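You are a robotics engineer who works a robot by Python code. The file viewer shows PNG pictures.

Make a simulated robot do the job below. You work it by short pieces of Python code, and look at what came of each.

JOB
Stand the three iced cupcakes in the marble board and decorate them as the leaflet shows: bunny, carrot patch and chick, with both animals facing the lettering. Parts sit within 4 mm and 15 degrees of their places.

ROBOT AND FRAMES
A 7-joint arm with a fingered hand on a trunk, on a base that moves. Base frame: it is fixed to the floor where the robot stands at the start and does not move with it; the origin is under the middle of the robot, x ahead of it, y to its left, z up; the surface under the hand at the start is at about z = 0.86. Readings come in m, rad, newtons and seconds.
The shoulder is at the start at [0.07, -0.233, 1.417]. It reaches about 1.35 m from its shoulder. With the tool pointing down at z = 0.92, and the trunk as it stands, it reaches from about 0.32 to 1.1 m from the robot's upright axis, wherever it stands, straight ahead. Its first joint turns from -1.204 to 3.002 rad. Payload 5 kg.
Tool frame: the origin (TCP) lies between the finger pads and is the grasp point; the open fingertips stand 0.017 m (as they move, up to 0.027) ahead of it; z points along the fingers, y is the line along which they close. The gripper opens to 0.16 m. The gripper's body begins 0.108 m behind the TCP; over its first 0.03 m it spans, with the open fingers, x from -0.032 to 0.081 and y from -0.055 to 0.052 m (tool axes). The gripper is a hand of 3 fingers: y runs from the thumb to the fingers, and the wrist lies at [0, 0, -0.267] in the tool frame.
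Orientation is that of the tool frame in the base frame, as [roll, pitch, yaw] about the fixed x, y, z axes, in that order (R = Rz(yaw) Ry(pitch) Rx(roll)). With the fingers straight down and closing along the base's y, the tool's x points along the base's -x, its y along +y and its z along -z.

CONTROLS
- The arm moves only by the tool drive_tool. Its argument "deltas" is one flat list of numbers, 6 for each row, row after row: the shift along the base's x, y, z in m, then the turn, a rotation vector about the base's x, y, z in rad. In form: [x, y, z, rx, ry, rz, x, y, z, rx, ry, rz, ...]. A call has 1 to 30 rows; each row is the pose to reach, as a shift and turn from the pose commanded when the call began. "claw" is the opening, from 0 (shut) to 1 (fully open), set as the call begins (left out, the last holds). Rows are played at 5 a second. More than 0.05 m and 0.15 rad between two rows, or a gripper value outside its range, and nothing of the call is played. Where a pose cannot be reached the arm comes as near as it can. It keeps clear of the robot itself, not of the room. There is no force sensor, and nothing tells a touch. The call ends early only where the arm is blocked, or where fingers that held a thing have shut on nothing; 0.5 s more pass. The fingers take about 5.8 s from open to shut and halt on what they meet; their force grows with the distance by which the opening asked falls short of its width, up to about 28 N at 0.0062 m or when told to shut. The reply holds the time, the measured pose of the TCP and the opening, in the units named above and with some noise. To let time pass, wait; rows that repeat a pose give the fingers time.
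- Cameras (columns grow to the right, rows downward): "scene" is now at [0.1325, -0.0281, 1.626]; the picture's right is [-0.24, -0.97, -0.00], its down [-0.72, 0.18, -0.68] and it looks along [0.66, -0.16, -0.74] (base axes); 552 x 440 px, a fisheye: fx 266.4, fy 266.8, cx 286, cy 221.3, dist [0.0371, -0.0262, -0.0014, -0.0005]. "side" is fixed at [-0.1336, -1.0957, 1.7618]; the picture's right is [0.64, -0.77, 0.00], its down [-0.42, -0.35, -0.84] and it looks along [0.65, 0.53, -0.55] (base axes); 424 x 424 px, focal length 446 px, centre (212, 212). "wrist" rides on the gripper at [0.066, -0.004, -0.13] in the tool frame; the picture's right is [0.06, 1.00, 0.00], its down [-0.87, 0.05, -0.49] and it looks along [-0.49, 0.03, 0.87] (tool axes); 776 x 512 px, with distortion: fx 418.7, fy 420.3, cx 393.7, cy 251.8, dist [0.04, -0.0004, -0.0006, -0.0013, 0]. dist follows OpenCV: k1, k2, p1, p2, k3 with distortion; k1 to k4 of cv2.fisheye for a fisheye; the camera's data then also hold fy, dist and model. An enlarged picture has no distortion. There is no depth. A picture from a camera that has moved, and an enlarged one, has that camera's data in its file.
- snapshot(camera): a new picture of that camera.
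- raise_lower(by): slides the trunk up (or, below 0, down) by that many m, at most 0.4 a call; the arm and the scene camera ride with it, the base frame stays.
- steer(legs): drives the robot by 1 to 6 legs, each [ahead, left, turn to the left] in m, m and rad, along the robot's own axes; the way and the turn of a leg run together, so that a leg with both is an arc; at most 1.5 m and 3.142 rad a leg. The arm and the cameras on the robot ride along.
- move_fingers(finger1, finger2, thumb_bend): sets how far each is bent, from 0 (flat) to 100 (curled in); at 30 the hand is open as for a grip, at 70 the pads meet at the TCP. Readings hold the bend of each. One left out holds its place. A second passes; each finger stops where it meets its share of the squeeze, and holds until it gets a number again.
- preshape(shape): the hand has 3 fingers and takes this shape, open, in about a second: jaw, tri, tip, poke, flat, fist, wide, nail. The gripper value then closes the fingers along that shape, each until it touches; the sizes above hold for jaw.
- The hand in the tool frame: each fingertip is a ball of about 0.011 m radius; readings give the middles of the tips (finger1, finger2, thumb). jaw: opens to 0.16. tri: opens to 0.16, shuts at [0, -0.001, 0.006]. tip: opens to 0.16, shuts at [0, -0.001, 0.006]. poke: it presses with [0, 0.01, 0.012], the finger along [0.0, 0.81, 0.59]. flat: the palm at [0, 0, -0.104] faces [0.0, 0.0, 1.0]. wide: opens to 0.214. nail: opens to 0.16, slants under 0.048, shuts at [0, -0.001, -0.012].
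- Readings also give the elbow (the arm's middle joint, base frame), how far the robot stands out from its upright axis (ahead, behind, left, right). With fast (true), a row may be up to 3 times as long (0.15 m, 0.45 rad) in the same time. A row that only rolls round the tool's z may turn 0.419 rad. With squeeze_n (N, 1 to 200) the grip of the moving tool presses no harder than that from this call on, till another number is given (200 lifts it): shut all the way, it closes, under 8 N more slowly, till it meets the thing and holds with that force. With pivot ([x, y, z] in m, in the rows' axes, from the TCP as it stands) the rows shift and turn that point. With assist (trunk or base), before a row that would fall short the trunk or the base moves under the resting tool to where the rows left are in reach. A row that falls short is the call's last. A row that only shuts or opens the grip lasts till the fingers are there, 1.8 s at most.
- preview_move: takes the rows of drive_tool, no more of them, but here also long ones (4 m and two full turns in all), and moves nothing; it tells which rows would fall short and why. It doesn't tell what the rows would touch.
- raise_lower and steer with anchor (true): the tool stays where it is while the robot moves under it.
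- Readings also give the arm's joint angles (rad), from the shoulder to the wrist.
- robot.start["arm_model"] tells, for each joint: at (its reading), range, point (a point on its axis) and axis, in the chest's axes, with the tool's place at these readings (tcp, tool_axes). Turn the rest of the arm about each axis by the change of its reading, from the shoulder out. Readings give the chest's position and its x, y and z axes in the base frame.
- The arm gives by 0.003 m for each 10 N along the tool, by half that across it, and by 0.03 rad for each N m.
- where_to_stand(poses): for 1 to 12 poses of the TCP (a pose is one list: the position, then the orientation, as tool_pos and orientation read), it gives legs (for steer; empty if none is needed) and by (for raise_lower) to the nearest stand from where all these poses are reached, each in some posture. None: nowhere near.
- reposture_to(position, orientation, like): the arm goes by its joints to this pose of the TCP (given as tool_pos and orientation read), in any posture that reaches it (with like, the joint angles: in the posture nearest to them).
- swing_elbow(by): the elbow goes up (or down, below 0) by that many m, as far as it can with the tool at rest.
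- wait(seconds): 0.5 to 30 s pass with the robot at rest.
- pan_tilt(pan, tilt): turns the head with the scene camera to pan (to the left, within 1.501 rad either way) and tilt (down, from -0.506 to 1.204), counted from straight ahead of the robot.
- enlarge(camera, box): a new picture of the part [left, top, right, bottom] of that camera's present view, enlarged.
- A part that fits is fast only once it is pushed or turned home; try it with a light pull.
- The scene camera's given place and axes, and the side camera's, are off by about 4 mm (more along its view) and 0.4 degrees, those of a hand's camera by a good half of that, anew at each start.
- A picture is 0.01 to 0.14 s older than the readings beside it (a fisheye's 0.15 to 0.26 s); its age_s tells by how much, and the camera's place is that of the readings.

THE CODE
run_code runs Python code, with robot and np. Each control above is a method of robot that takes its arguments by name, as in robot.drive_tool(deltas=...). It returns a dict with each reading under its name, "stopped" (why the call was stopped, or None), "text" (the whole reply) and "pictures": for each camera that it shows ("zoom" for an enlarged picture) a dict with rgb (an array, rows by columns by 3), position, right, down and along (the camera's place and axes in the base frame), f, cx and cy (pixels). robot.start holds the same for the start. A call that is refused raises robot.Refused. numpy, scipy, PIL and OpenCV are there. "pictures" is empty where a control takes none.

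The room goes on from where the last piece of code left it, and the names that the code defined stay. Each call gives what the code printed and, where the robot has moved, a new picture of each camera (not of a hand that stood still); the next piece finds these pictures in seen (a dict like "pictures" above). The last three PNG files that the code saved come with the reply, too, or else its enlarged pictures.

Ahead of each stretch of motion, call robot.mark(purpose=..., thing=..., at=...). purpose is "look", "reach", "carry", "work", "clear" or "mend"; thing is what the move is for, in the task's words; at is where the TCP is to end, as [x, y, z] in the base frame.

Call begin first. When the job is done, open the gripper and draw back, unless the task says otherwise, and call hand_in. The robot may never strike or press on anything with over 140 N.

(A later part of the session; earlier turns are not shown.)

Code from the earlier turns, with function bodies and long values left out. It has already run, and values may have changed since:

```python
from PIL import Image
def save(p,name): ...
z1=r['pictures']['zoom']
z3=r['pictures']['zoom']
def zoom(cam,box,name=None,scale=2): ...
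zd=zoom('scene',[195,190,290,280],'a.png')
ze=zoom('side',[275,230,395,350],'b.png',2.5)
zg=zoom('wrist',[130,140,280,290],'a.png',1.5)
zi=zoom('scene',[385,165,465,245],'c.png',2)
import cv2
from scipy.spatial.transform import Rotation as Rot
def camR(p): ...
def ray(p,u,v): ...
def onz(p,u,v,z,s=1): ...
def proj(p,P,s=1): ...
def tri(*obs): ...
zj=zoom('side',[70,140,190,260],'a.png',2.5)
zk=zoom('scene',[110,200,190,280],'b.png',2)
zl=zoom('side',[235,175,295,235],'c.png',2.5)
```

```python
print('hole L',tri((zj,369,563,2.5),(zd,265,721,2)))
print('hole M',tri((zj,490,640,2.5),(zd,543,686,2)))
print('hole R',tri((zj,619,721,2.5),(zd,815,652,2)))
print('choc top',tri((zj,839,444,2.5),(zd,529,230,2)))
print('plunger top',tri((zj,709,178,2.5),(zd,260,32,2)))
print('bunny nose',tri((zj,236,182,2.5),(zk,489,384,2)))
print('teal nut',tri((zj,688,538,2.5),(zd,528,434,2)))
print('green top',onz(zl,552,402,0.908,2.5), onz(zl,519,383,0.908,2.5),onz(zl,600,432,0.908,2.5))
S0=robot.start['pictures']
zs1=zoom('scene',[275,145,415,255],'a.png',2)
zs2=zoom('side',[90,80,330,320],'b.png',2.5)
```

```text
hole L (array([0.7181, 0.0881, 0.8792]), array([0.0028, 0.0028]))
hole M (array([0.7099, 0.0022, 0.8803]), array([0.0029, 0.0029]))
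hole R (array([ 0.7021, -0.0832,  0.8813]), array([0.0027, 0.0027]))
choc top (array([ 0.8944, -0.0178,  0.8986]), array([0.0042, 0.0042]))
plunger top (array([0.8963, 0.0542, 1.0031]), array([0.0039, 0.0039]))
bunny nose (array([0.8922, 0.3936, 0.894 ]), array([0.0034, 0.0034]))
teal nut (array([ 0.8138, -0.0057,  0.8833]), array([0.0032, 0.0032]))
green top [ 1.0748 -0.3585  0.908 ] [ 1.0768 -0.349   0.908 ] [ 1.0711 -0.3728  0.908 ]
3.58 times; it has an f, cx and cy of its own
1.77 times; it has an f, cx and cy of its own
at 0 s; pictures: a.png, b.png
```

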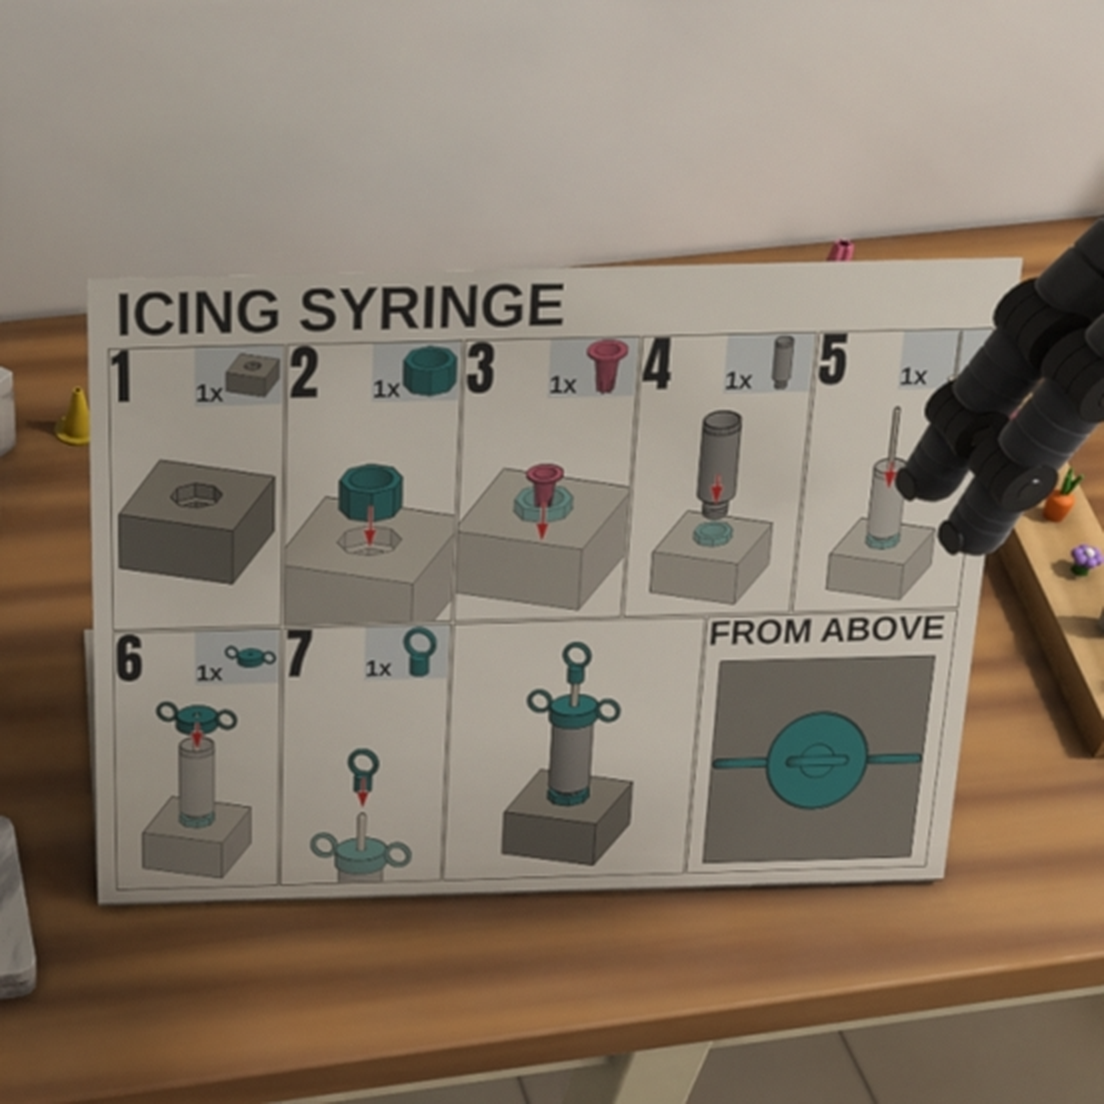

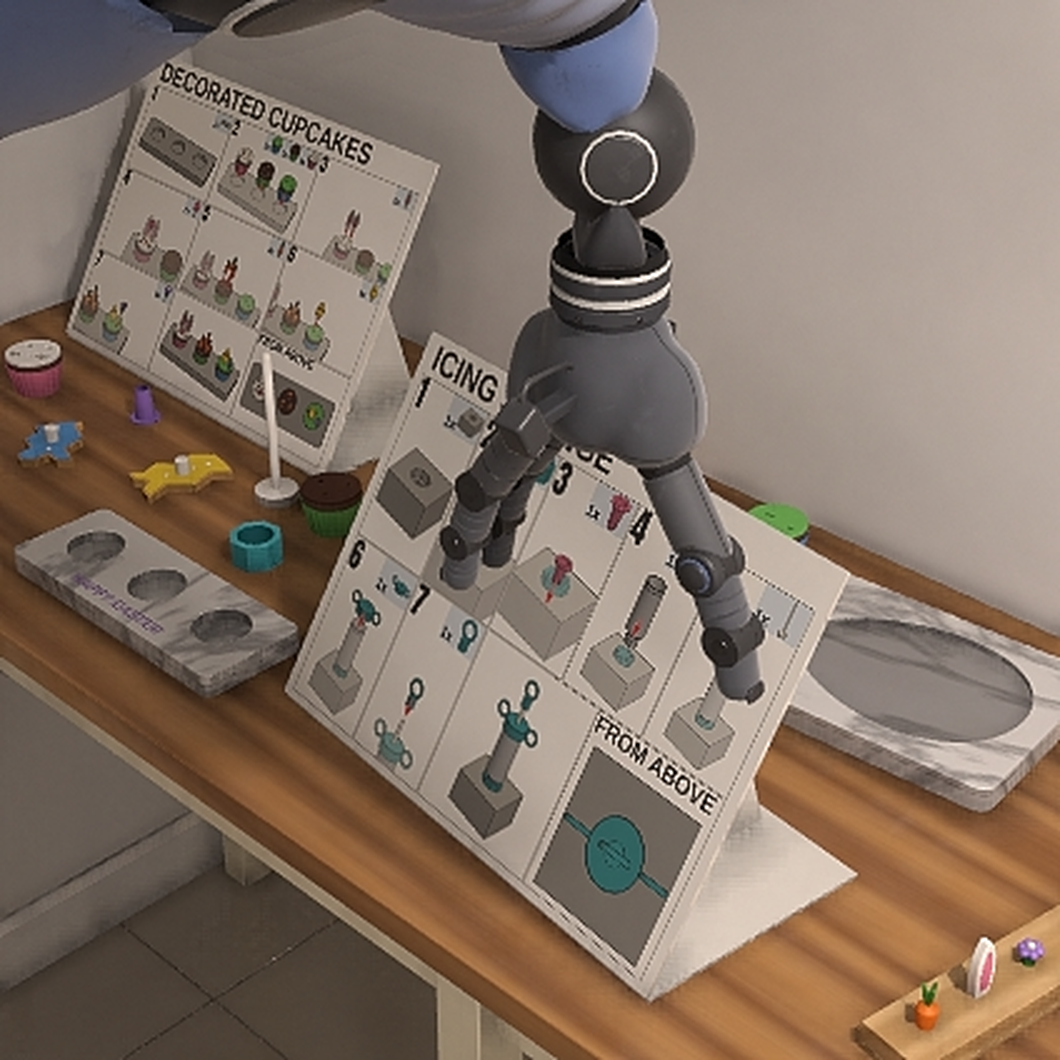

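```python
print('syr TL',tri((zs1,87,279,2),(zs2,433,333,2.5)))
print('syr TR',tri((zs1,1021,258,2),(zs2,850,572,2.5)))
print('syr BL',tri((zs1,98,904,2),(zs2,285,690,2.5)))
print('syr BR',tri((zs1,944,878,2),(zs2,645,997,2.5)))
print('syr base back R',onz(zs2,857,874,0.86,2.5),'back L',onz(zs1,84,630,0.86,2))
print('cup TR',tri((z1,489,141,1),(zs2,438,164,2.5)))
print('cup BL',tri((z1,125,467,1),(zs2,66,328,2.5)))
print('cup BR',tri((z1,529,431,1),(zs2,322,474,2.5)))
print('barrel top',onz(z3,365,176,0.98),'barrel bottom',onz(z3,346,245,0.86))
print('left wall',onz(zk,0,680,0.858,2),onz(zk,280,45,0.858,2))
print('back wall',onz(zs1,0,322,0.86,2),onz(zs1,1100,217,0.86,2))
print('front edge',onz(zs1,60,1098,0.86,2),onz(zs1,1100,950,0.86,2))
def R_of(yaw,tilt=0):
    return Rot.from_euler('z',yaw)*Rot.from_euler('y',tilt)*Rot.from_euler('xyz',[np.pi,0,np.pi])
def pose(P,R): return list(map(float,P))+list(map(float,R.as_euler('xyz')))
for nm,P in [('bunny',[0.892,0.394,0.885]),('choc',[0.894,-0.018,0.885]),('green',[1.08,-0.35,0.885]),('L',[0.718,0.088,0.9]),('R',[0.70,-0.083,0.9]),('rack0',[0.68,-0.74,0.9]),('rack7',[0.97,-0.81,0.9])]:
    for yaw in [0,-np.pi/2,np.pi/2]:
        r=robot.where_to_stand(poses=[pose(P,R_of(yaw))]); print(nm,round(yaw,2),r['text'].replace('\n',' | '))
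```

```text
syr TL (array([ 0.835 , -0.199 ,  1.1254]), array([0.0047, 0.0047]))
syr TR (array([ 0.7474, -0.612 ,  1.1278]), array([0.0036, 0.0036]))
syr BL (array([ 0.6877, -0.1676,  0.865 ]), array([0.002, 0.002]))
syr BR (array([ 0.599 , -0.5802,  0.8696]), array([0.0023, 0.0023]))
syr base back R [ 0.7888 -0.6171  0.86  ] back L [ 0.8851 -0.2083  0.86  ]
cup TR (array([1.0881, 0.0237, 1.1267]), array([0.0057, 0.0057]))
cup BL (array([0.9924, 0.4681, 0.8635]), array([0.003, 0.003]))
cup BR (array([0.9402, 0.0424, 0.8676]), array([0.0026, 0.0026]))
barrel top [ 0.9121 -0.8845  0.98  ] barrel bottom [ 0.9121 -0.8859  0.86  ]
left wall [0.8309 0.5572 0.858 ] [1.1601 0.5325 0.858 ]
back wall [ 1.1856 -0.223   0.86  ] [ 1.1187 -1.0146  0.86  ]
front edge [ 0.5896 -0.125   0.86  ] [ 0.5494 -0.6389  0.86  ]
bunny 0 legs: [[0.15, 0.15, 0.0]] | by: 0.0
bunny -1.57 legs: [[0.15, 0.15, 0.0]] | by: 0.0
bunny 1.57 legs: [[0.15, 0.15, 0.0]] | by: 0.0
choc 0 legs: [] | by: -0.1
choc -1.57 legs: [] | by: -0.1
choc 1.57 legs: [] | by: -0.1
green 0 legs: [[0.225, 0.0, 0.0]] | by: 0.0
green -1.57 legs: [[0.225, 0.0, 0.0]] | by: 0.0
green 1.57 legs: [[0.225, 0.0, 0.0]] | by: 0.0
L 0 legs: [] | by: 0.0
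L -1.57 legs: [] | by: 0.0
L 1.57 legs: [] | by: 0.0
R 0 legs: [] | by: 0.0
R -1.57 legs: [] | by: 0.0
R 1.57 legs: [] | by: 0.0
rack0 0 legs: [] | by: 0.0
rack0 -1.57 legs: [] | by: 0.0
rack0 1.57 legs: [] | by: 0.0
rack7 0 legs: [[0.225, -0.15, 0.0]] | by: 0.0
rack7 -1.57 legs: [[0.225, -0.15, 0.0]] | by: 0.0
rack7 1.57 legs: [[0.225, -0.15, 0.0]] | by: 0.0
at 0 s; pictures: scene, wrist, side
```

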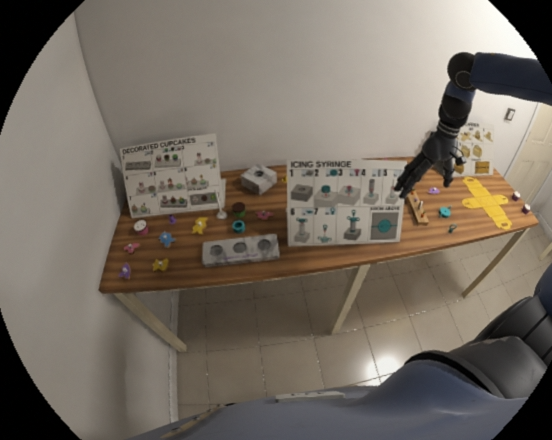

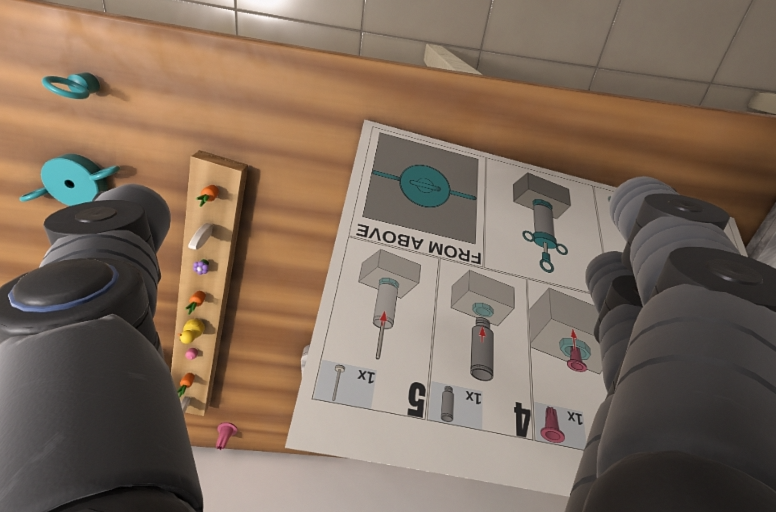

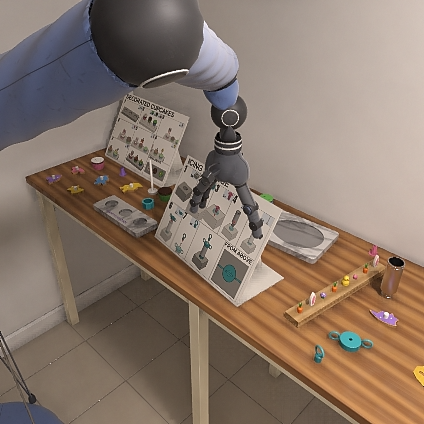

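```python
D=np.radians
ps=[pose([0.892,0.394,0.885],R_of(0)),pose([0.894,-0.018,0.885],R_of(D(70))),pose([1.085,-0.35,0.885],R_of(0)),pose([1.085,-0.35,1.22],R_of(0)),
    pose([0.718,0.088,0.9],R_of(D(-95))),pose([0.70,-0.083,0.9],R_of(D(-95))),pose([0.68,-0.74,0.9],R_of(D(-15))),pose([0.98,-0.81,0.9],R_of(D(-15))),pose([0.55,-0.4,1.0],R_of(D(-50)))]
print(robot.where_to_stand(poses=ps)['text'])
for i in range(3):
    r=robot.snapshot(camera='wrist'); print(r.keys(), r['pictures']['wrist']['position'], r['pictures']['wrist']['along'])
print(r['text'])
# rectify leaflet
zt=zoom('scene',[180,182,225,222])
TR=np.array([1.0881,0.0237,1.1267]);BL=np.array([0.9924,0.4681,0.8635]);BR=np.array([0.9402,0.0424,0.8676])
src=np.float32([[44,170],[489,141],[529,431],[125,467]])
W,H=4290,3000
Hm=cv2.getPerspectiveTransform(src,np.float32([[0,0],[W,0],[W,H],[0,H]]))
def Kof(p): return np.array([[p['f'],0,p['cx']],[0,p['f'],p['cy']],[0,0,1.]])
Hz=Hm@Kof(z1)@np.linalg.inv(Kof(zt))
im=cv2.warpPerspective(np.asarray(zt['rgb']).astype(np.uint8),Hz,(W,H),flags=cv2.INTER_CUBIC)
crop=im[2050:2950,2800:4250]
Image.fromarray(np.clip(crop*1.6,0,255).astype(np.uint8)).save('a.png')
```

```text
legs: [[0.375, 0.15, 0.0]]
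by: 0.1
dict_keys(['stopped', 'text', 'taken', 'pictures']) [ 0.5128 -0.5596  1.2921] [ 0.4897  0.0314 -0.8713]
dict_keys(['stopped', 'text', 'taken', 'pictures']) [ 0.5128 -0.5596  1.2921] [ 0.4897  0.0314 -0.8713]
dict_keys(['stopped', 'text', 'taken', 'pictures']) [ 0.5128 -0.5596  1.2921] [ 0.4897  0.0314 -0.8713]
taken
7.73 times; it has an f, cx and cy of its own
at 0 s; pictures: scene, wrist, side, a.png
```

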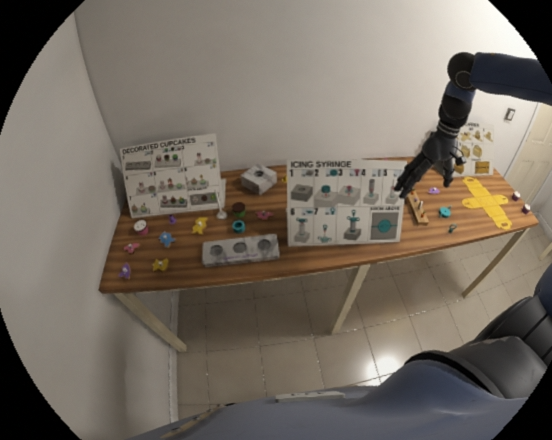

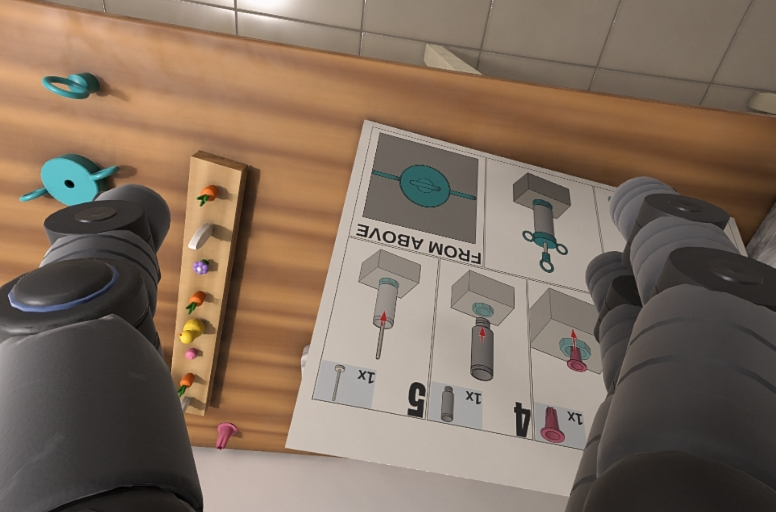

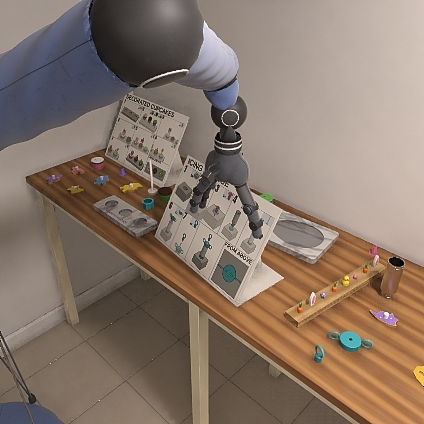

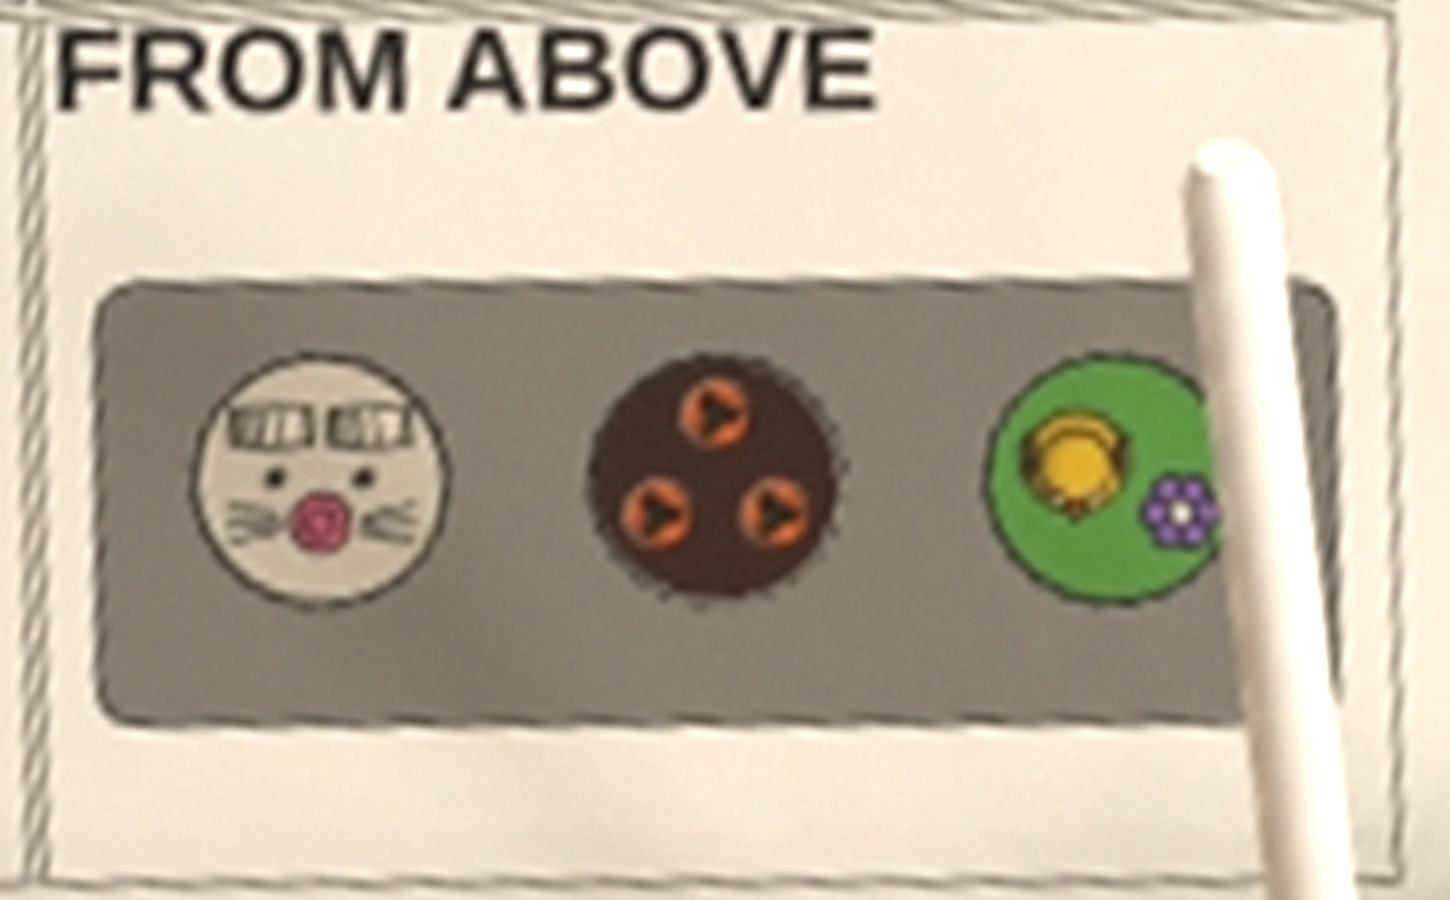

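```python
AM=robot.start['arm_model']
q0=np.array(AM['at']);PT=np.array(AM['point']);AX=np.array(AM['axis']);AX/=np.linalg.norm(AX,axis=1)[:,None];RG=np.array(AM['range'])
TC=np.array(AM['tcp']);TA=np.array(AM['tool_axes']).T
def rodr(a,t):
    K=np.array([[0,-a[2],a[1]],[a[2],0,-a[0]],[-a[1],a[0],0]]);return np.eye(3)+np.sin(t)*K+(1-np.cos(t))*K@K
def fk(q):
    R=np.eye(3);t=np.zeros(3);pts=[];axs=[]
    for i in range(7):
        pts.append(R@PT[i]+t);axs.append(R@AX[i])
        Ri=rodr(AX[i],q[i]-q0[i]);ti=PT[i]-Ri@PT[i]
        t=R@ti+t;R=R@Ri
    return R@TC+t,R@TA,np.array(pts),np.array(axs)
def ik(P,Rm,q,chest,iters=80):
    q=q.copy();P=np.array(P)-chest
    mid=RG.mean(1);half=(RG[:,1]-RG[:,0])/2
    for k in range(iters):
        p,R,pts,axs=fk(q)
        e=np.r_[P-p,Rot.from_matrix(Rm@R.T).as_rotvec()*0.3]
        J=np.vstack([np.cross(axs,p-pts).T,axs.T*0.3])
        Jp=J.T@np.linalg.inv(J@J.T+1e-4*np.eye(6))
        g=-((q-mid)/half)**5*0.1*(k<iters-10)
        dq=Jp@e+(np.eye(7)-Jp@J)@g
        dq*=min(1,0.2/np.abs(dq).max())
        q=np.clip(q+dq,RG[:,0],RG[:,1])
    return q,np.linalg.norm(e),pts[3]+chest
tests=[('greenHi',[1.06,-0.35,1.2],0),('green',[1.085,-0.35,0.89],0),('bunny',[0.892,0.394,0.89],0),('bunnyHi',[0.892,0.394,1.0],0),('choc',[0.894,-0.018,0.89],70),('L',[0.718,0.088,0.92],-95),('R',[0.70,-0.083,0.92],-95),('rack0',[0.68,-0.74,0.9],-15),('rack7',[0.98,-0.81,0.9],-15),('rack7hi',[0.98,-0.81,1.05],-15),('over',[0.72,-0.4,1.2],-50)]
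for st in [(0.25,0,0),(0.3,0,0),(0.33,0,0)]:
    ch=np.array([0.0036,-0.0082,1.4177])+st; print(st)
    for nm,P,y in tests:
        q,e,el=ik(P,R_of(D(y)).as_matrix(),q0,ch)
        print('  ',nm.ljust(8),np.round(q,2),round(e,4),np.round(el,2))
```

```text
(0.25, 0, 0)
   greenHi  [-0.85  2.53  0.65  1.69 -1.05  0.52  0.94] 0.0 [ 0.69 -0.54  1.71]
   green    [-1.15  2.57  0.51  1.55 -0.67  0.31  1.02] 0.0917 [ 0.77 -0.52  1.59]
   bunny    [-1.15  2.57  1.13  1.9  -0.97 -0.05  2.05] 0.6259 [ 0.77 -0.51  1.61]
   bunnyHi  [-1.15  2.57  1.23  1.88 -1.06  0.08  2.04] 0.5695 [ 0.77 -0.51  1.61]
   choc     [-1.15  2.57  0.88  2.   -0.88 -0.04  0.39] 0.2363 [ 0.77 -0.51  1.6 ]
   L        [-1.15  2.57  1.12  2.33 -1.19 -0.18  3.  ] 0.3353 [ 0.77 -0.51  1.61]
   R        [-1.15  2.57  0.9   2.42 -1.02 -0.27  3.  ] 0.1961 [ 0.77 -0.51  1.6 ]
   rack0    [-0.06  1.81 -0.61  1.91 -0.86  0.03  0.54] 0.0 [ 0.36 -0.78  1.54]
   rack7    [-1.15  2.26  0.12  1.25 -0.52  0.56  0.74] 0.0 [ 0.66 -0.66  1.54]
   rack7hi  [-0.88  2.23  0.12  1.31 -0.8   0.6   0.6 ] 0.0 [ 0.61 -0.67  1.62]
   over     [-0.26  2.21  0.27  2.45 -1.04  0.34  2.02] 0.0 [ 0.44 -0.68  1.74]
(0.3, 0, 0)
   greenHi  [-0.79  2.48  0.63  1.82 -1.04  0.48  1.  ] 0.0 [ 0.71 -0.56  1.72]
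   green    [-1.15  2.57  0.48  1.67 -0.65  0.24  1.06] 0.049 [ 0.82 -0.52  1.59]
   bunny    [-1.15  2.57  1.15  1.98 -0.99 -0.09  2.14] 0.6202 [ 0.82 -0.51  1.61]
   bunnyHi  [-1.15  2.57  1.25  1.96 -1.07  0.05  2.13] 0.5618 [ 0.82 -0.51  1.61]
   choc     [-1.15  2.57  0.88  2.1  -0.89 -0.1   0.46] 0.2286 [ 0.82 -0.51  1.6 ]
   L        [-1.15  2.57  1.11  2.42 -1.2  -0.23  3.  ] 0.3486 [ 0.82 -0.51  1.61]
   R        [-1.15  2.57  0.87  2.51 -1.03 -0.35  3.  ] 0.2158 [ 0.82 -0.51  1.6 ]
   rack0    [ 0.08  1.87 -0.84  1.98 -0.77  0.01  0.53] 0.0 [ 0.38 -0.78  1.56]
   rack7    [-1.06  2.18  0.1   1.36 -0.58  0.47  0.69] 0.0 [ 0.67 -0.69  1.55]
   rack7hi  [-0.76  2.16  0.07  1.43 -0.85  0.52  0.57] 0.0 [ 0.61 -0.7   1.62]
   over     [-0.14  2.2   0.17  2.51 -1.03  0.34  2.05] 0.026 [ 0.45 -0.68  1.75]
(0.33, 0, 0)
   greenHi  [-0.75  2.45  0.61  1.9  -1.04  0.46  1.03] 0.0 [ 0.72 -0.57  1.73]
   green    [-1.15  2.57  0.46  1.75 -0.64  0.19  1.08] 0.026 [ 0.85 -0.52  1.59]
   bunny    [-1.15  2.57  1.15  2.03 -0.99 -0.12  2.2 ] 0.6188 [ 0.85 -0.51  1.61]
   bunnyHi  [-1.15  2.57  1.26  2.01 -1.07  0.03  2.19] 0.5592 [ 0.85 -0.51  1.61]
   choc     [-1.15  2.57  0.88  2.16 -0.9  -0.14  0.51] 0.2269 [ 0.85 -0.51  1.6 ]
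   L        [-1.15  2.57  1.1   2.48 -1.21 -0.26  3.  ] 0.3589 [ 0.85 -0.51  1.61]
   R        [-1.15  2.57  0.88  2.51 -1.07 -0.37  3.  ] 0.2449 [ 0.85 -0.51  1.6 ]
   rack0    [ 0.15  1.9  -0.95  2.02 -0.72  0.    0.52] 0.0 [ 0.4  -0.77  1.58]
   rack7    [-1.    2.13  0.08  1.42 -0.61  0.42  0.66] 0.0 [ 0.67 -0.71  1.55]
   rack7hi  [-0.68  2.11  0.03  1.49 -0.87  0.47  0.56] 0.0 [ 0.61 -0.71  1.63]
   over     [-0.05  2.19  0.11  2.51 -1.03  0.34  2.05] 0.0651 [ 0.45 -0.69  1.75]
at 0 s; pictures: none, as the robot has not moved
```

```python
rng=np.random.default_rng(0)
ch=np.array([0.0036,-0.0082,1.4177])+[0.28,0,0]
for nm,P,y in tests:
    sols=[]
    for k in range(14):
        q,e,el=ik(P,R_of(D(y)).as_matrix(),rng.uniform(RG[:,0],RG[:,1]),ch,120)
        if e<1e-3 and not any(np.abs(q-s).max()<0.4 for s,_ in sols): sols.append((q,el))
    for q,el in sols: print('  ',nm.ljust(8),np.round(q,2),np.round(el,2),'margin',round(min((q-RG[:,0]).min(),(RG[:,1]-q).min()),2))
print(robot.preview_move(deltas=[0.05,0.2,0.05,0,0,0, 0.05,0.5,0.05,0,0,0, 0.13,0.64,-0.25,0,0,-1.6])['text'])
```

```text
greenHi  [ 2.13  0.78 -2.15  1.73 -1.34  0.37  0.88] [ 0.72 -0.6   1.63] margin 0.13
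   greenHi  [ 2.22 -0.38  2.29  1.77  1.03  0.5   1.84] [ 0.79 -0.05  1.72] margin 0.02
   greenHi  [-0.81  2.5   0.63  1.77 -1.04  0.5   0.97] [ 0.7  -0.55  1.72] margin 0.07
   green    [ 1.54  0.78 -1.9   1.55 -1.22 -0.01  0.77] [ 0.77 -0.6   1.4 ] margin 0.25
   green    [ 1.77 -0.35  2.31  1.59  0.9   0.17  1.91] [ 0.88 -0.07  1.5 ] margin 0.06
   bunny    [ 1.53 -0.35 -1.91  1.27 -1.24  0.06  1.63] [ 0.87 -0.01  1.38] margin 0.06
   bunnyHi  [ 1.74 -0.34 -1.91  1.37 -1.21  0.24  1.73] [ 0.86 -0.01  1.5 ] margin 0.06
   choc     [ 1.6   0.38 -2.    1.96 -1.17 -0.13  0.33] [ 0.88 -0.41  1.42] margin 0.3
   L        [ 1.69  0.07 -2.05  2.21 -1.11 -0.17 -2.56] [ 0.91 -0.24  1.47] margin 0.3
   R        [ 1.64  0.43 -2.09  2.43 -1.18 -0.32 -2.71] [ 0.87 -0.44  1.44] margin 0.09
   rack0    [ 1.74  0.31  2.08  1.94  0.99 -0.03  1.2 ] [ 0.87 -0.44  1.49] margin 0.47
   rack0    [-0.89  1.28  0.73  1.9  -1.46 -0.23  0.37] [ 0.26 -0.78  1.31] margin 0.01
   rack0    [ 0.94  1.74 -1.43  1.94 -1.09 -0.07  0.45] [ 0.31 -0.79  1.46] margin 0.38
   rack0    [-0.06  1.88 -0.71  1.96 -0.76  0.03  0.56] [ 0.39 -0.78  1.57] margin 0.55
   rack7    [ 0.55  0.36  0.77  1.34 -0.35 -2.   -1.81] [ 0.64 -0.46  1.  ] margin 0.01
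   rack7    [1.64 0.31 2.08 1.22 1.09 0.24 1.83] [ 0.88 -0.43  1.44] margin 0.37
   rack7    [ 1.45  1.21 -1.78  1.18 -1.26  0.09  0.25] [ 0.58 -0.75  1.39] margin 0.21
   rack7hi  [ 1.82  1.24 -1.97  1.26 -1.44  0.13  0.26] [ 0.56 -0.75  1.46] margin 0.03
   rack7hi  [1.88 0.29 2.05 1.34 1.09 0.42 1.75] [ 0.86 -0.42  1.57] margin 0.38
   rack7hi  [-0.81  2.19  0.09  1.38 -0.83  0.55  0.58] [ 0.61 -0.69  1.62] margin 0.35
   over     [ 2.42 -0.4   2.13  2.51  0.87  0.34  2.01] [ 0.71 -0.04  1.8 ] margin 0.0
would fall short: row 2, 3 (row 2: joint 1, 2, 5 at its end (1 is at the shoulder); short by 0.04 m and 0.0 rad; another posture of the arm reaches the last pose; with assist the robot looks for a place from which the rows are in reach)
fingertips at the last pose, as now bent (base frame): [[0.798, 0.099, 0.907], [0.797, 0.069, 0.907], [0.616, 0.089, 0.909]]
at 0 s; pictures: scene, wrist, side
```

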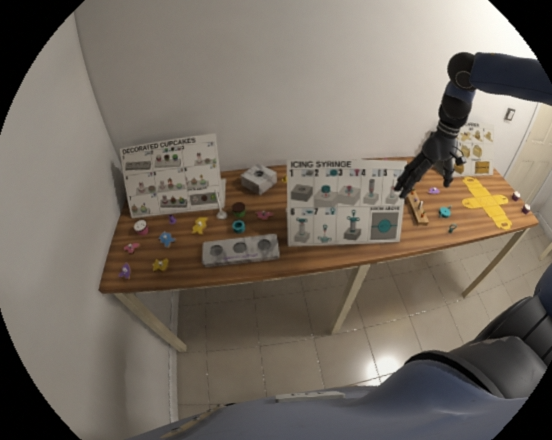

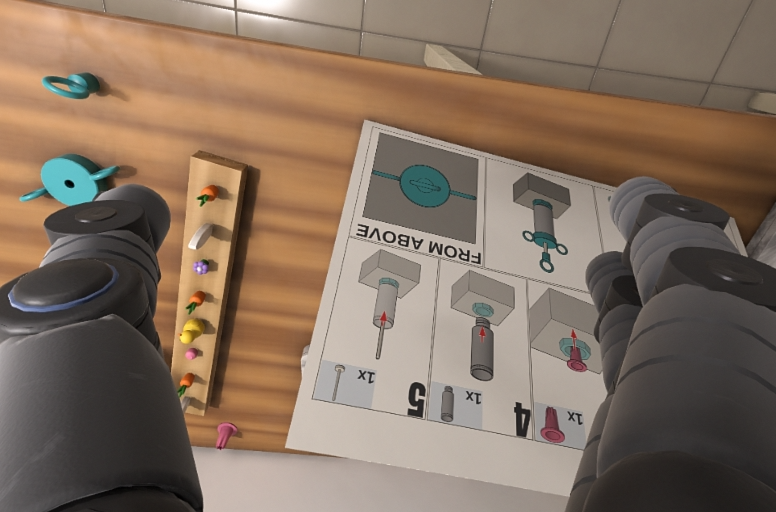

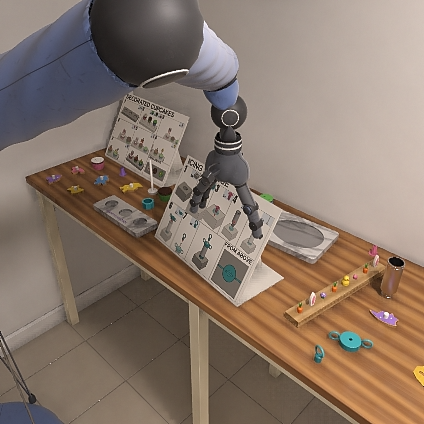

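```python
qB=np.array([1.7,0.6,-2.0,1.8,-1.2,0,0.5])
def ikw(P,yaw,st,q=qB,iters=80):
    Rb=Rot.from_euler('z',st[3]); 
    Pl=Rb.inv().apply(np.array(P)-[st[0],st[1],0]); 
    q=q.copy(); q[6]=np.clip(1.0-D(yaw),-2.5,2.5)
    q,e,el=ik(Pl,(Rb.inv()*R_of(D(yaw))).as_matrix(),q,np.array([0.0036,-0.0082,1.4177+st[2]]),iters)
    return q,e,Rb.apply(el)+[st[0],st[1],0]
def show(st,tests):
    print(st)
    for nm,P,y in tests:
        q,e,el=ikw(P,y,st); print('  ',nm.ljust(8),np.round(q,2),round(e,4),np.round(el,2),'m',round(min((q-RG[:,0]).min(),(RG[:,1]-q).min()),2))
T1=[('bunny',[0.892,0.394,0.89],20),('bunnyHi',[0.892,0.394,1.05],20),('choc',[0.894,-0.018,0.89],60),('L',[0.718,0.088,0.9],0),('M',[0.71,0.0,0.9],90)]
T2=[('greenHi',[1.06,-0.35,1.2],0),('green',[1.085,-0.35,0.89],0),('L',[0.718,0.088,0.94],85),('R',[0.70,-0.083,0.9],85),('Rhi',[0.72,-0.083,1.2],85),('over',[0.8,-0.3,1.2],110),('over2',[0.8,-0.5,1.2],130),('r0hi',[0.72,-0.74,1.2],165),('r0',[0.68,-0.74,0.9],165),('r7',[0.98,-0.81,0.9],165),('r7hi',[0.98,-0.81,1.0],165),('r7hi2',[0.92,-0.7,1.2],155)]
show((0.2,0.12,0.1,0),T1)
show((0.22,-0.1,0.1,-0.1),T2)
show((0.28,-0.15,0.1,-0.1),T2)
show((0.28,-0.15,0.1,-0.3),T2)
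show((0.28,0.0,0.1,0),T1+T2)
```

```text
(0.2, 0.12, 0.1, 0)
   bunny    [ 1.37 -0.15 -1.9   1.23 -1.22 -0.08  1.05] 0.0 [0.81 0.01 1.4 ] m 0.25
   bunnyHi  [ 1.67 -0.14 -1.95  1.43 -1.19  0.16  1.23] 0.0 [0.82 0.   1.56] m 0.26
   choc     [ 1.38  0.56 -1.9   1.73 -1.17 -0.22  0.11] 0.0 [ 0.75 -0.38  1.42] m 0.3
   L        [ 1.4   0.4  -2.    2.06 -1.18 -0.36  1.61] 0.0 [ 0.79 -0.3   1.42] m 0.28
   M        [ 1.37  0.59 -1.98  2.13 -1.19 -0.41 -0.08] 0.0 [ 0.74 -0.4   1.41] m 0.27
(0.22, -0.1, 0.1, -0.1)
   greenHi  [ 1.9   0.47 -2.07  1.52 -1.24  0.32  0.94] 0.0 [ 0.73 -0.61  1.67] m 0.22
   green    [ 1.39  0.4  -1.86  1.19 -1.18 -0.02  0.7 ] 0.0 [ 0.76 -0.58  1.42] m 0.29
   L        [ 1.5  -0.13 -1.99  1.82 -1.18 -0.17  0.34] 0.0 [ 0.82 -0.29  1.46] m 0.28
   R        [ 1.42  0.18 -2.04  2.03 -1.18 -0.35  0.23] 0.0 [ 0.81 -0.46  1.42] m 0.29
   Rhi      [ 2.    0.21 -1.92  2.25 -1.11  0.17  0.43] 0.0 [ 0.77 -0.47  1.74] m 0.26
   over     [ 1.99  0.63 -2.01  2.21 -1.22  0.16 -0.48] 0.0 [ 0.67 -0.68  1.7 ] m 0.25
   over2    [ 2.01  0.99 -2.06  2.16 -1.34  0.14 -1.25] 0.0 [ 0.53 -0.82  1.65] m 0.13
   r0hi     [ 2.15  1.41 -2.14  2.02 -1.47  0.09 -2.39] 0.0338 [ 0.32 -0.9   1.57] m 0.0
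   r0       [ 1.14  1.38 -1.67  1.88 -1.08 -0.23 -2.53] 0.0 [ 0.34 -0.89  1.46] m 0.38
   r7       [ 1.46  0.88 -2.05  1.1  -1.04  0.19 -2.69] 0.0 [ 0.6  -0.79  1.46] m 0.31
   r7hi     [ 1.61  0.93 -2.05  1.21 -1.16  0.18 -2.68] 0.0 [ 0.58 -0.8   1.52] m 0.31
   r7hi2    [ 1.98  1.02 -2.11  1.65 -1.37  0.2  -2.22] 0.0 [ 0.52 -0.83  1.63] m 0.09
(0.28, -0.15, 0.1, -0.1)
   greenHi  [ 1.93  0.47 -2.05  1.7  -1.22  0.28  1.11] 0.0 [ 0.79 -0.66  1.69] m 0.25
   green    [ 1.39  0.42 -1.87  1.38 -1.17 -0.08  0.87] 0.0 [ 0.82 -0.64  1.42] m 0.3
   L        [ 1.48 -0.24 -1.98  1.83 -1.21 -0.19  0.47] 0.0 [ 0.87 -0.28  1.45] m 0.16
   R        [ 1.41  0.05 -2.07  2.07 -1.19 -0.37  0.4 ] 0.0 [ 0.88 -0.44  1.42] m 0.28
   Rhi      [ 2.01  0.08 -1.87  2.3  -1.08  0.16  0.61] 0.0 [ 0.84 -0.45  1.75] m 0.21
   over     [ 1.99  0.55 -1.99  2.34 -1.19  0.14 -0.28] 0.0 [ 0.76 -0.7   1.71] m 0.17
   over2    [ 2.02  0.97 -2.05  2.33 -1.33  0.12 -1.06] 0.0 [ 0.6  -0.86  1.66] m 0.14
   r0hi     [ 2.05  1.49 -1.98  2.22 -1.47  0.08 -2.26] 0.064 [ 0.35 -0.95  1.55] m 0.0
   r0       [ 1.04  1.43 -1.63  2.05 -1.06 -0.32 -2.45] 0.0 [ 0.37 -0.95  1.46] m 0.4
   r7       [ 1.42  1.   -1.92  1.36 -1.08  0.02 -2.6 ] 0.0 [ 0.61 -0.87  1.46] m 0.38
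   r7hi     [ 1.58  1.05 -1.96  1.46 -1.2   0.05 -2.56] 0.0 [ 0.59 -0.89  1.51] m 0.27
   r7hi2    [ 2.01  1.09 -2.09  1.86 -1.39  0.16 -2.07] 0.0 [ 0.55 -0.9   1.63] m 0.07
(0.28, -0.15, 0.1, -0.3)
   greenHi  [ 1.91  0.21 -2.03  1.56 -1.19  0.34  1.04] 0.0 [ 0.76 -0.63  1.69] m 0.28
   green    [ 1.4   0.16 -1.89  1.22 -1.18 -0.04  0.78] 0.0 [ 0.79 -0.61  1.41] m 0.28
   L        [ 1.43 -0.4  -1.96  1.74 -1.26 -0.18  0.35] 0.0 [ 0.83 -0.3   1.43] m 0.0
   R        [ 1.4  -0.11 -2.05  1.99 -1.21 -0.33  0.29] 0.0 [ 0.83 -0.46  1.41] m 0.26
   Rhi      [ 2.02 -0.09 -1.82  2.21 -1.07  0.19  0.5 ] 0.0 [ 0.79 -0.46  1.75] m 0.3
   over     [ 1.99  0.33 -1.95  2.23 -1.14  0.17 -0.36] 0.0 [ 0.71 -0.68  1.73] m 0.28
   over2    [ 1.99  0.71 -2.03  2.22 -1.24  0.15 -1.1 ] 0.0 [ 0.57 -0.84  1.69] m 0.23
   r0hi     [ 2.04  1.17 -2.07  2.14 -1.42  0.12 -2.25] 0.0 [ 0.35 -0.94  1.62] m 0.05
   r0       [ 1.24  1.18 -1.78  1.98 -1.14 -0.3  -2.44] 0.0 [ 0.35 -0.95  1.44] m 0.32
   r7       [ 1.48  0.7  -2.02  1.24 -1.06  0.1  -2.6 ] 0.0 [ 0.61 -0.85  1.46] m 0.4
   r7hi     [ 1.62  0.74 -2.04  1.34 -1.15  0.14 -2.56] 0.0 [ 0.59 -0.86  1.53] m 0.32
   r7hi2    [ 1.96  0.79 -2.09  1.76 -1.29  0.23 -2.08] 0.0 [ 0.54 -0.87  1.67] m 0.18
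(0.28, 0.0, 0.1, 0)
   bunny    [ 1.32 -0.35 -1.88  1.12 -1.27 -0.12  1.14] 0.0 [ 0.85 -0.01  1.38] m 0.05
   bunnyHi  [ 1.65 -0.34 -1.92  1.33 -1.22  0.16  1.35] 0.0 [ 0.87 -0.01  1.55] m 0.06
   choc     [ 1.4   0.38 -1.96  1.84 -1.17 -0.27  0.39] 0.0 [ 0.87 -0.41  1.42] m 0.3
   L        [ 1.41  0.12 -2.05  2.06 -1.19 -0.37  1.91] 0.0 [ 0.9  -0.27  1.41] m 0.27
   M        [ 1.4   0.28 -2.07  2.17 -1.19 -0.44  0.27] 0.0 [ 0.89 -0.36  1.41] m 0.28
   greenHi  [ 1.95  0.81 -2.08  1.74 -1.3   0.23  0.89] 0.0 [ 0.74 -0.62  1.66] m 0.16
   green    [ 1.36  0.74 -1.81  1.43 -1.16 -0.1   0.69] 0.0 [ 0.78 -0.59  1.42] m 0.3
   L        [ 1.5   0.1  -2.05  2.12 -1.17 -0.31  0.49] 0.0 [ 0.91 -0.26  1.47] m 0.29
   R        [ 1.37  0.47 -2.06  2.26 -1.21 -0.51  0.25] 0.0 [ 0.85 -0.46  1.4 ] m 0.25
   Rhi      [ 2.01  0.48 -1.96  2.51 -1.15  0.09  0.5 ] 0.0076 [ 0.82 -0.46  1.73] m 0.0
   over     [ 2.03  1.01 -2.05  2.4  -1.34  0.11 -0.57] 0.0 [ 0.65 -0.69  1.65] m 0.12
   over2    [ 2.14  1.38 -2.12  2.23 -1.47  0.09 -1.44] 0.0227 [ 0.48 -0.78  1.58] m 0.0
   r0hi     [ 0.29  1.97 -0.61  2.   -1.14  0.23 -2.58] 0.0 [ 0.32 -0.76  1.72] m 0.32
   r0       [ 0.88  1.64 -1.56  1.84 -0.91 -0.12 -2.72] 0.0 [ 0.35 -0.8   1.52] m 0.28
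   r7       [ 1.43  1.13 -2.03  1.11 -1.02  0.2  -2.83] 0.0 [ 0.61 -0.73  1.47] m 0.17
   r7hi     [ 1.59  1.2  -2.    1.2  -1.18  0.16 -2.85] 0.0 [ 0.59 -0.74  1.51] m 0.15
   r7hi2    [ 2.11  1.33 -2.16  1.66 -1.47  0.12 -2.41] 0.0139 [ 0.5  -0.77  1.59] m 0.0
at 0 s; pictures: none, as the robot has not moved
```

```python
st=(0,0,0.1,0)
for P,y in [([0.62,0.2,1.22],10),([0.6,0.0,1.22],10),([0.62,0.28,1.15],10)]:
    q1,e,el=ikw(P,y,st);print(np.round(q1,2),e)
    for s in np.linspace(0,1,9):
        p,R,pts,_=fk(q0+(q1-q0)*s); print('   ',np.round(p+[0.0036,-0.0082,1.5177],3),np.round(R[:,2],2),np.round(pts[3]+[0,0,1.5177],2))
zb1=zoom('scene',[125,212,157,244],'a.png',2)
zc1=zoom('scene',[222,193,254,225],'b.png',2)
```

```text
[ 1.99  0.01 -1.92  1.81 -1.13  0.32  1.63] 5.820111335388971e-16
    [ 0.576 -0.55   1.274] [ 0.   -0.01 -1.  ] [ 0.2  -0.71  1.78]
    [ 0.55  -0.576  1.224] [ 0.08  0.21 -0.97] [ 0.11 -0.77  1.66]
    [ 0.566 -0.512  1.157] [ 0.13  0.45 -0.88] [ 0.1  -0.79  1.52]
    [ 0.614 -0.374  1.121] [ 0.1   0.64 -0.76] [ 0.18 -0.76  1.4 ]
    [ 0.657 -0.195  1.133] [-0.02  0.75 -0.66] [ 0.3  -0.7   1.33]
    [ 0.663 -0.017  1.176] [-0.18  0.73 -0.65] [ 0.45 -0.6   1.35]
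    [0.632 0.122 1.212] [-0.28  0.58 -0.76] [ 0.56 -0.48  1.44]
    [0.604 0.195 1.22 ] [-0.23  0.32 -0.92] [ 0.61 -0.34  1.59]
    [0.62 0.2  1.22] [ 0.  0. -1.] [ 0.58 -0.19  1.74]
[ 2.01  0.36 -1.97  2.12 -1.16  0.23  1.55] 6.494613867580695e-17
    [ 0.576 -0.55   1.274] [ 0.   -0.01 -1.  ] [ 0.2  -0.71  1.78]
    [ 0.539 -0.574  1.233] [ 0.07  0.16 -0.98] [ 0.11 -0.76  1.69]
    [ 0.537 -0.522  1.177] [ 0.11  0.36 -0.93] [ 0.09 -0.79  1.57]
    [ 0.565 -0.409  1.14 ] [ 0.09  0.54 -0.84] [ 0.14 -0.78  1.46]
    [ 0.595 -0.266  1.141] [ 0.01  0.64 -0.77] [ 0.24 -0.74  1.39]
    [ 0.605 -0.128  1.166] [-0.1   0.64 -0.76] [ 0.37 -0.68  1.39]
    [ 0.592 -0.025  1.191] [-0.18  0.53 -0.83] [ 0.48 -0.6   1.46]
    [0.581 0.019 1.204] [-0.15  0.3  -0.94] [ 0.55 -0.5   1.59]
    [ 0.6  -0.    1.22] [ 0.  0. -1.] [ 0.56 -0.39  1.74]
[ 1.86 -0.14 -1.92  1.65 -1.15  0.26  1.61] 1.9435317175699825e-16
    [ 0.576 -0.55   1.274] [ 0.   -0.01 -1.  ] [ 0.2  -0.71  1.78]
    [ 0.552 -0.583  1.211] [ 0.08  0.22 -0.97] [ 0.11 -0.77  1.65]
    [ 0.568 -0.519  1.128] [ 0.12  0.45 -0.88] [ 0.11 -0.79  1.5 ]
    [ 0.618 -0.373  1.074] [ 0.08  0.65 -0.75] [ 0.18 -0.75  1.37]
    [ 0.665 -0.178  1.075] [-0.04  0.76 -0.65] [ 0.31 -0.68  1.29]
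    [0.671 0.018 1.113] [-0.21  0.74 -0.64] [ 0.46 -0.56  1.3 ]
    [0.639 0.173 1.147] [-0.32  0.58 -0.75] [ 0.58 -0.42  1.39]
    [0.606 0.261 1.153] [-0.26  0.31 -0.91] [ 0.63 -0.27  1.53]
    [0.62 0.28 1.15] [ 0.  0. -1.] [ 0.6  -0.11  1.67]
7.73 times; it has an f, cx and cy of its own
7.73 times; it has an f, cx and cy of its own
at 0 s; pictures: a.png, b.png
```

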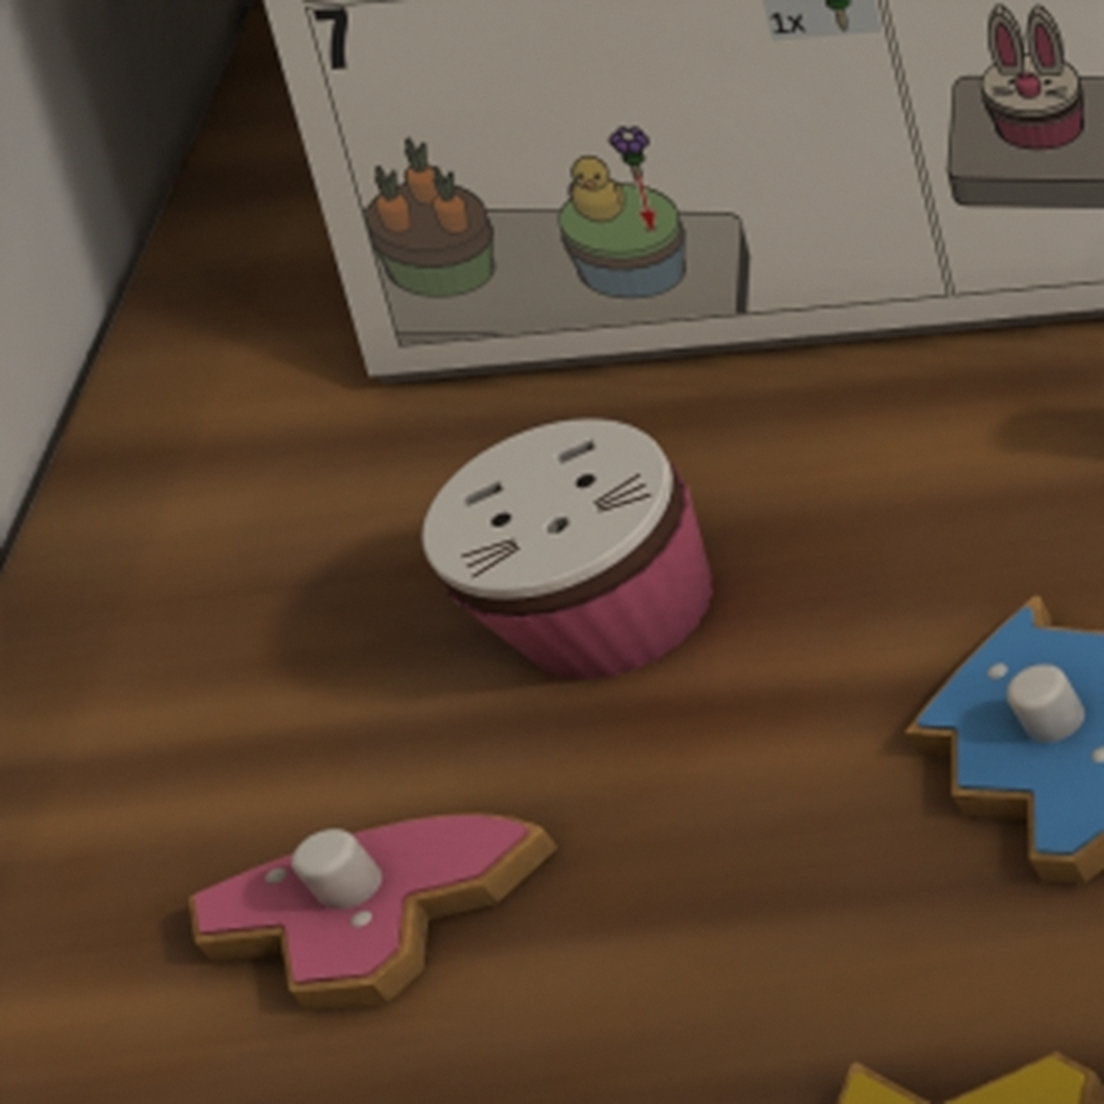

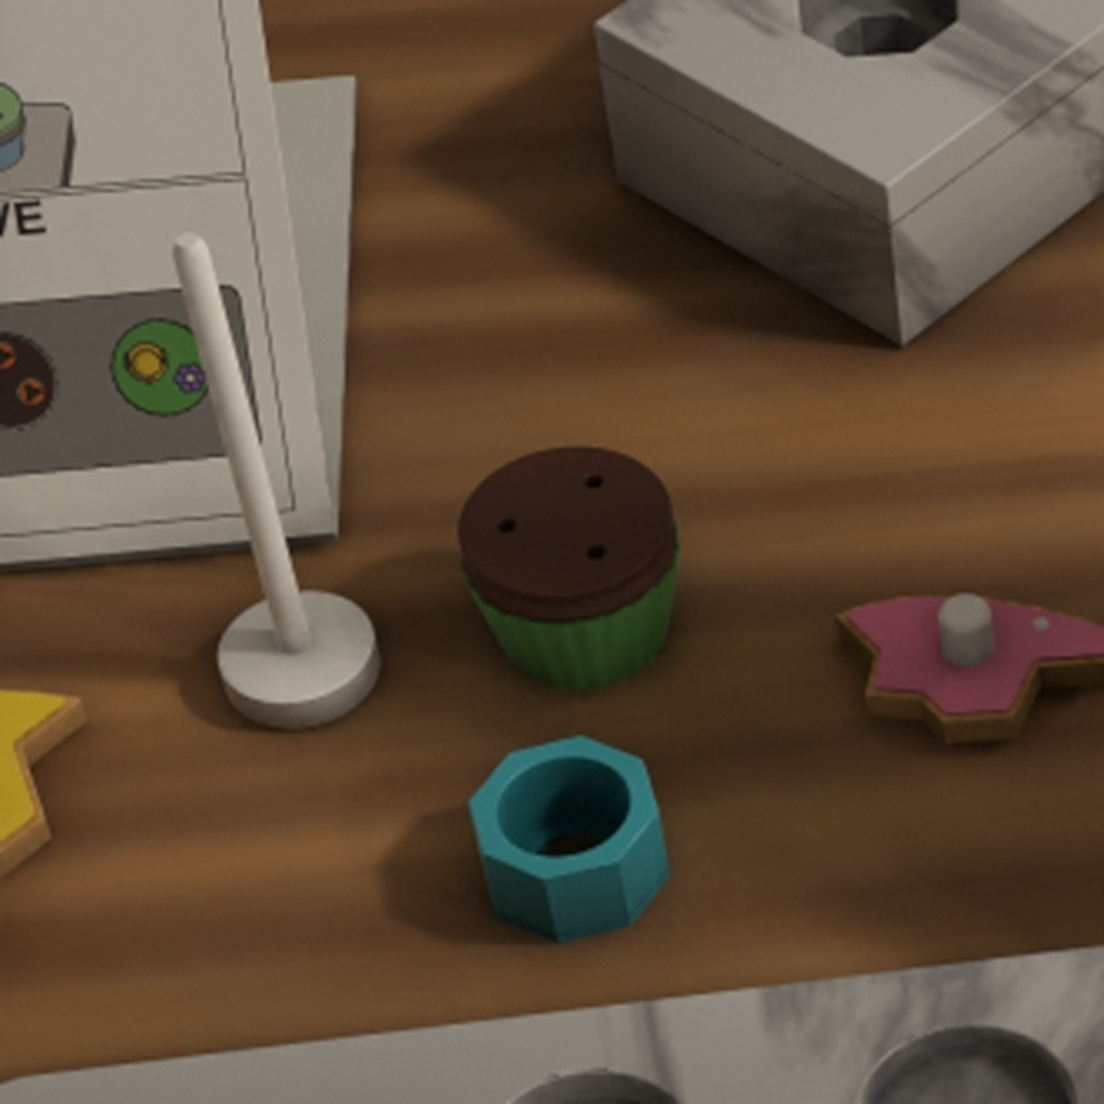

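```python
def zq(cam,box):
    return robot.enlarge(camera=cam,box=[float(b) for b in box])['pictures']['zoom']
W0=[zq('wrist',[140,y,270,y+86]) for y in (145,215,285,345)]
LOG=[]
def rd(r,pr=True):
    global cur
    cur=r; LOG.append({k:v for k,v in r.items() if k!='pictures'})
    if pr:
        print('stopped',r['stopped'],'t',r['t'],'pos',np.array(r['tool_pos']),'ori',np.array(r['orientation']),'w',r['grip_width'])
        print('   q',np.array(r['joint angles']),'elbow',np.array(r['elbow']),'base',r['robot x, y, heading'],'chest',r['chest position'])
    return r
robot.mark(purpose='reach',thing='bunny cupcake',at=[0.892,0.394,0.895])
r=rd(robot.raise_lower(by=0.1))
P=[0.55,0.08,1.16]
q1,e,el=ikw(P,5,(0,0,0.1,0)); print(q1,e)
try:
    r=rd(robot.reposture_to(position=P,orientation=pose(P,R_of(D(5)))[3:],like=list(map(float,q1))))
    print(r['text'])
except robot.Refused as ex: print('refused',ex)
```

```text
stopped None t 1.8 pos [ 0.5782 -0.5549  1.2626] ori [ 3.141 -0.005 -3.141] w 0.1601
   q [-0.358  2.093  0.209  2.082 -1.161  0.325  0.731] elbow [ 0.2039 -0.7168  1.7735] base [0.0007, 0.0025, -0.002] chest [0.0033, -0.0094, 1.5168]
[ 1.9105  0.1963 -1.9502  2.1173 -1.1309  0.1304  1.7989] 2.3661240820739117e-16
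stopped None t 13.3 pos [0.5501 0.0798 1.1598] ori [-3.142  0.001 -3.054] w 0.1602
   q [ 1.92   0.19  -1.944  2.128 -1.14   0.133  1.817] elbow [ 0.5975 -0.3059  1.6924] base [0.0007, 0.0025, -0.002] chest [0.0062, -0.0028, 1.5167]
t: 13.3
tool_pos: [0.5501, 0.0798, 1.1598]
orientation: [-3.142, 0.001, -3.054]
grip_width: 0.1602
shape: jaw
bend: [30.0, 30.0, 30.0]
fingertips: [[0.0156, 0.0898, 0.0058], [-0.0152, 0.0893, 0.0061], [0.0, -0.0917, 0.0053]]
joint angles: [1.92, 0.19, -1.944, 2.128, -1.14, 0.133, 1.817]
elbow: [0.5975, -0.3059, 1.6924]
trunk travel left (down, up): [-0.907, 0.033]
robot x, y, heading: [0.0007, 0.0025, -0.002]
stands out: [0.692, 0.28, 0.28, 0.4]
chest position: [0.0062, -0.0028, 1.5167]
chest axes: [[1.0, 0.0, -0.0045], [0.0, 1.0, 0.0018], [0.0045, -0.0018, 1.0]]
head pan, tilt: [-0.237, 0.826]
at 13 s; pictures: scene, wrist, side, 052_zoom.png, 053_zoom.png, 054_zoom.png
```

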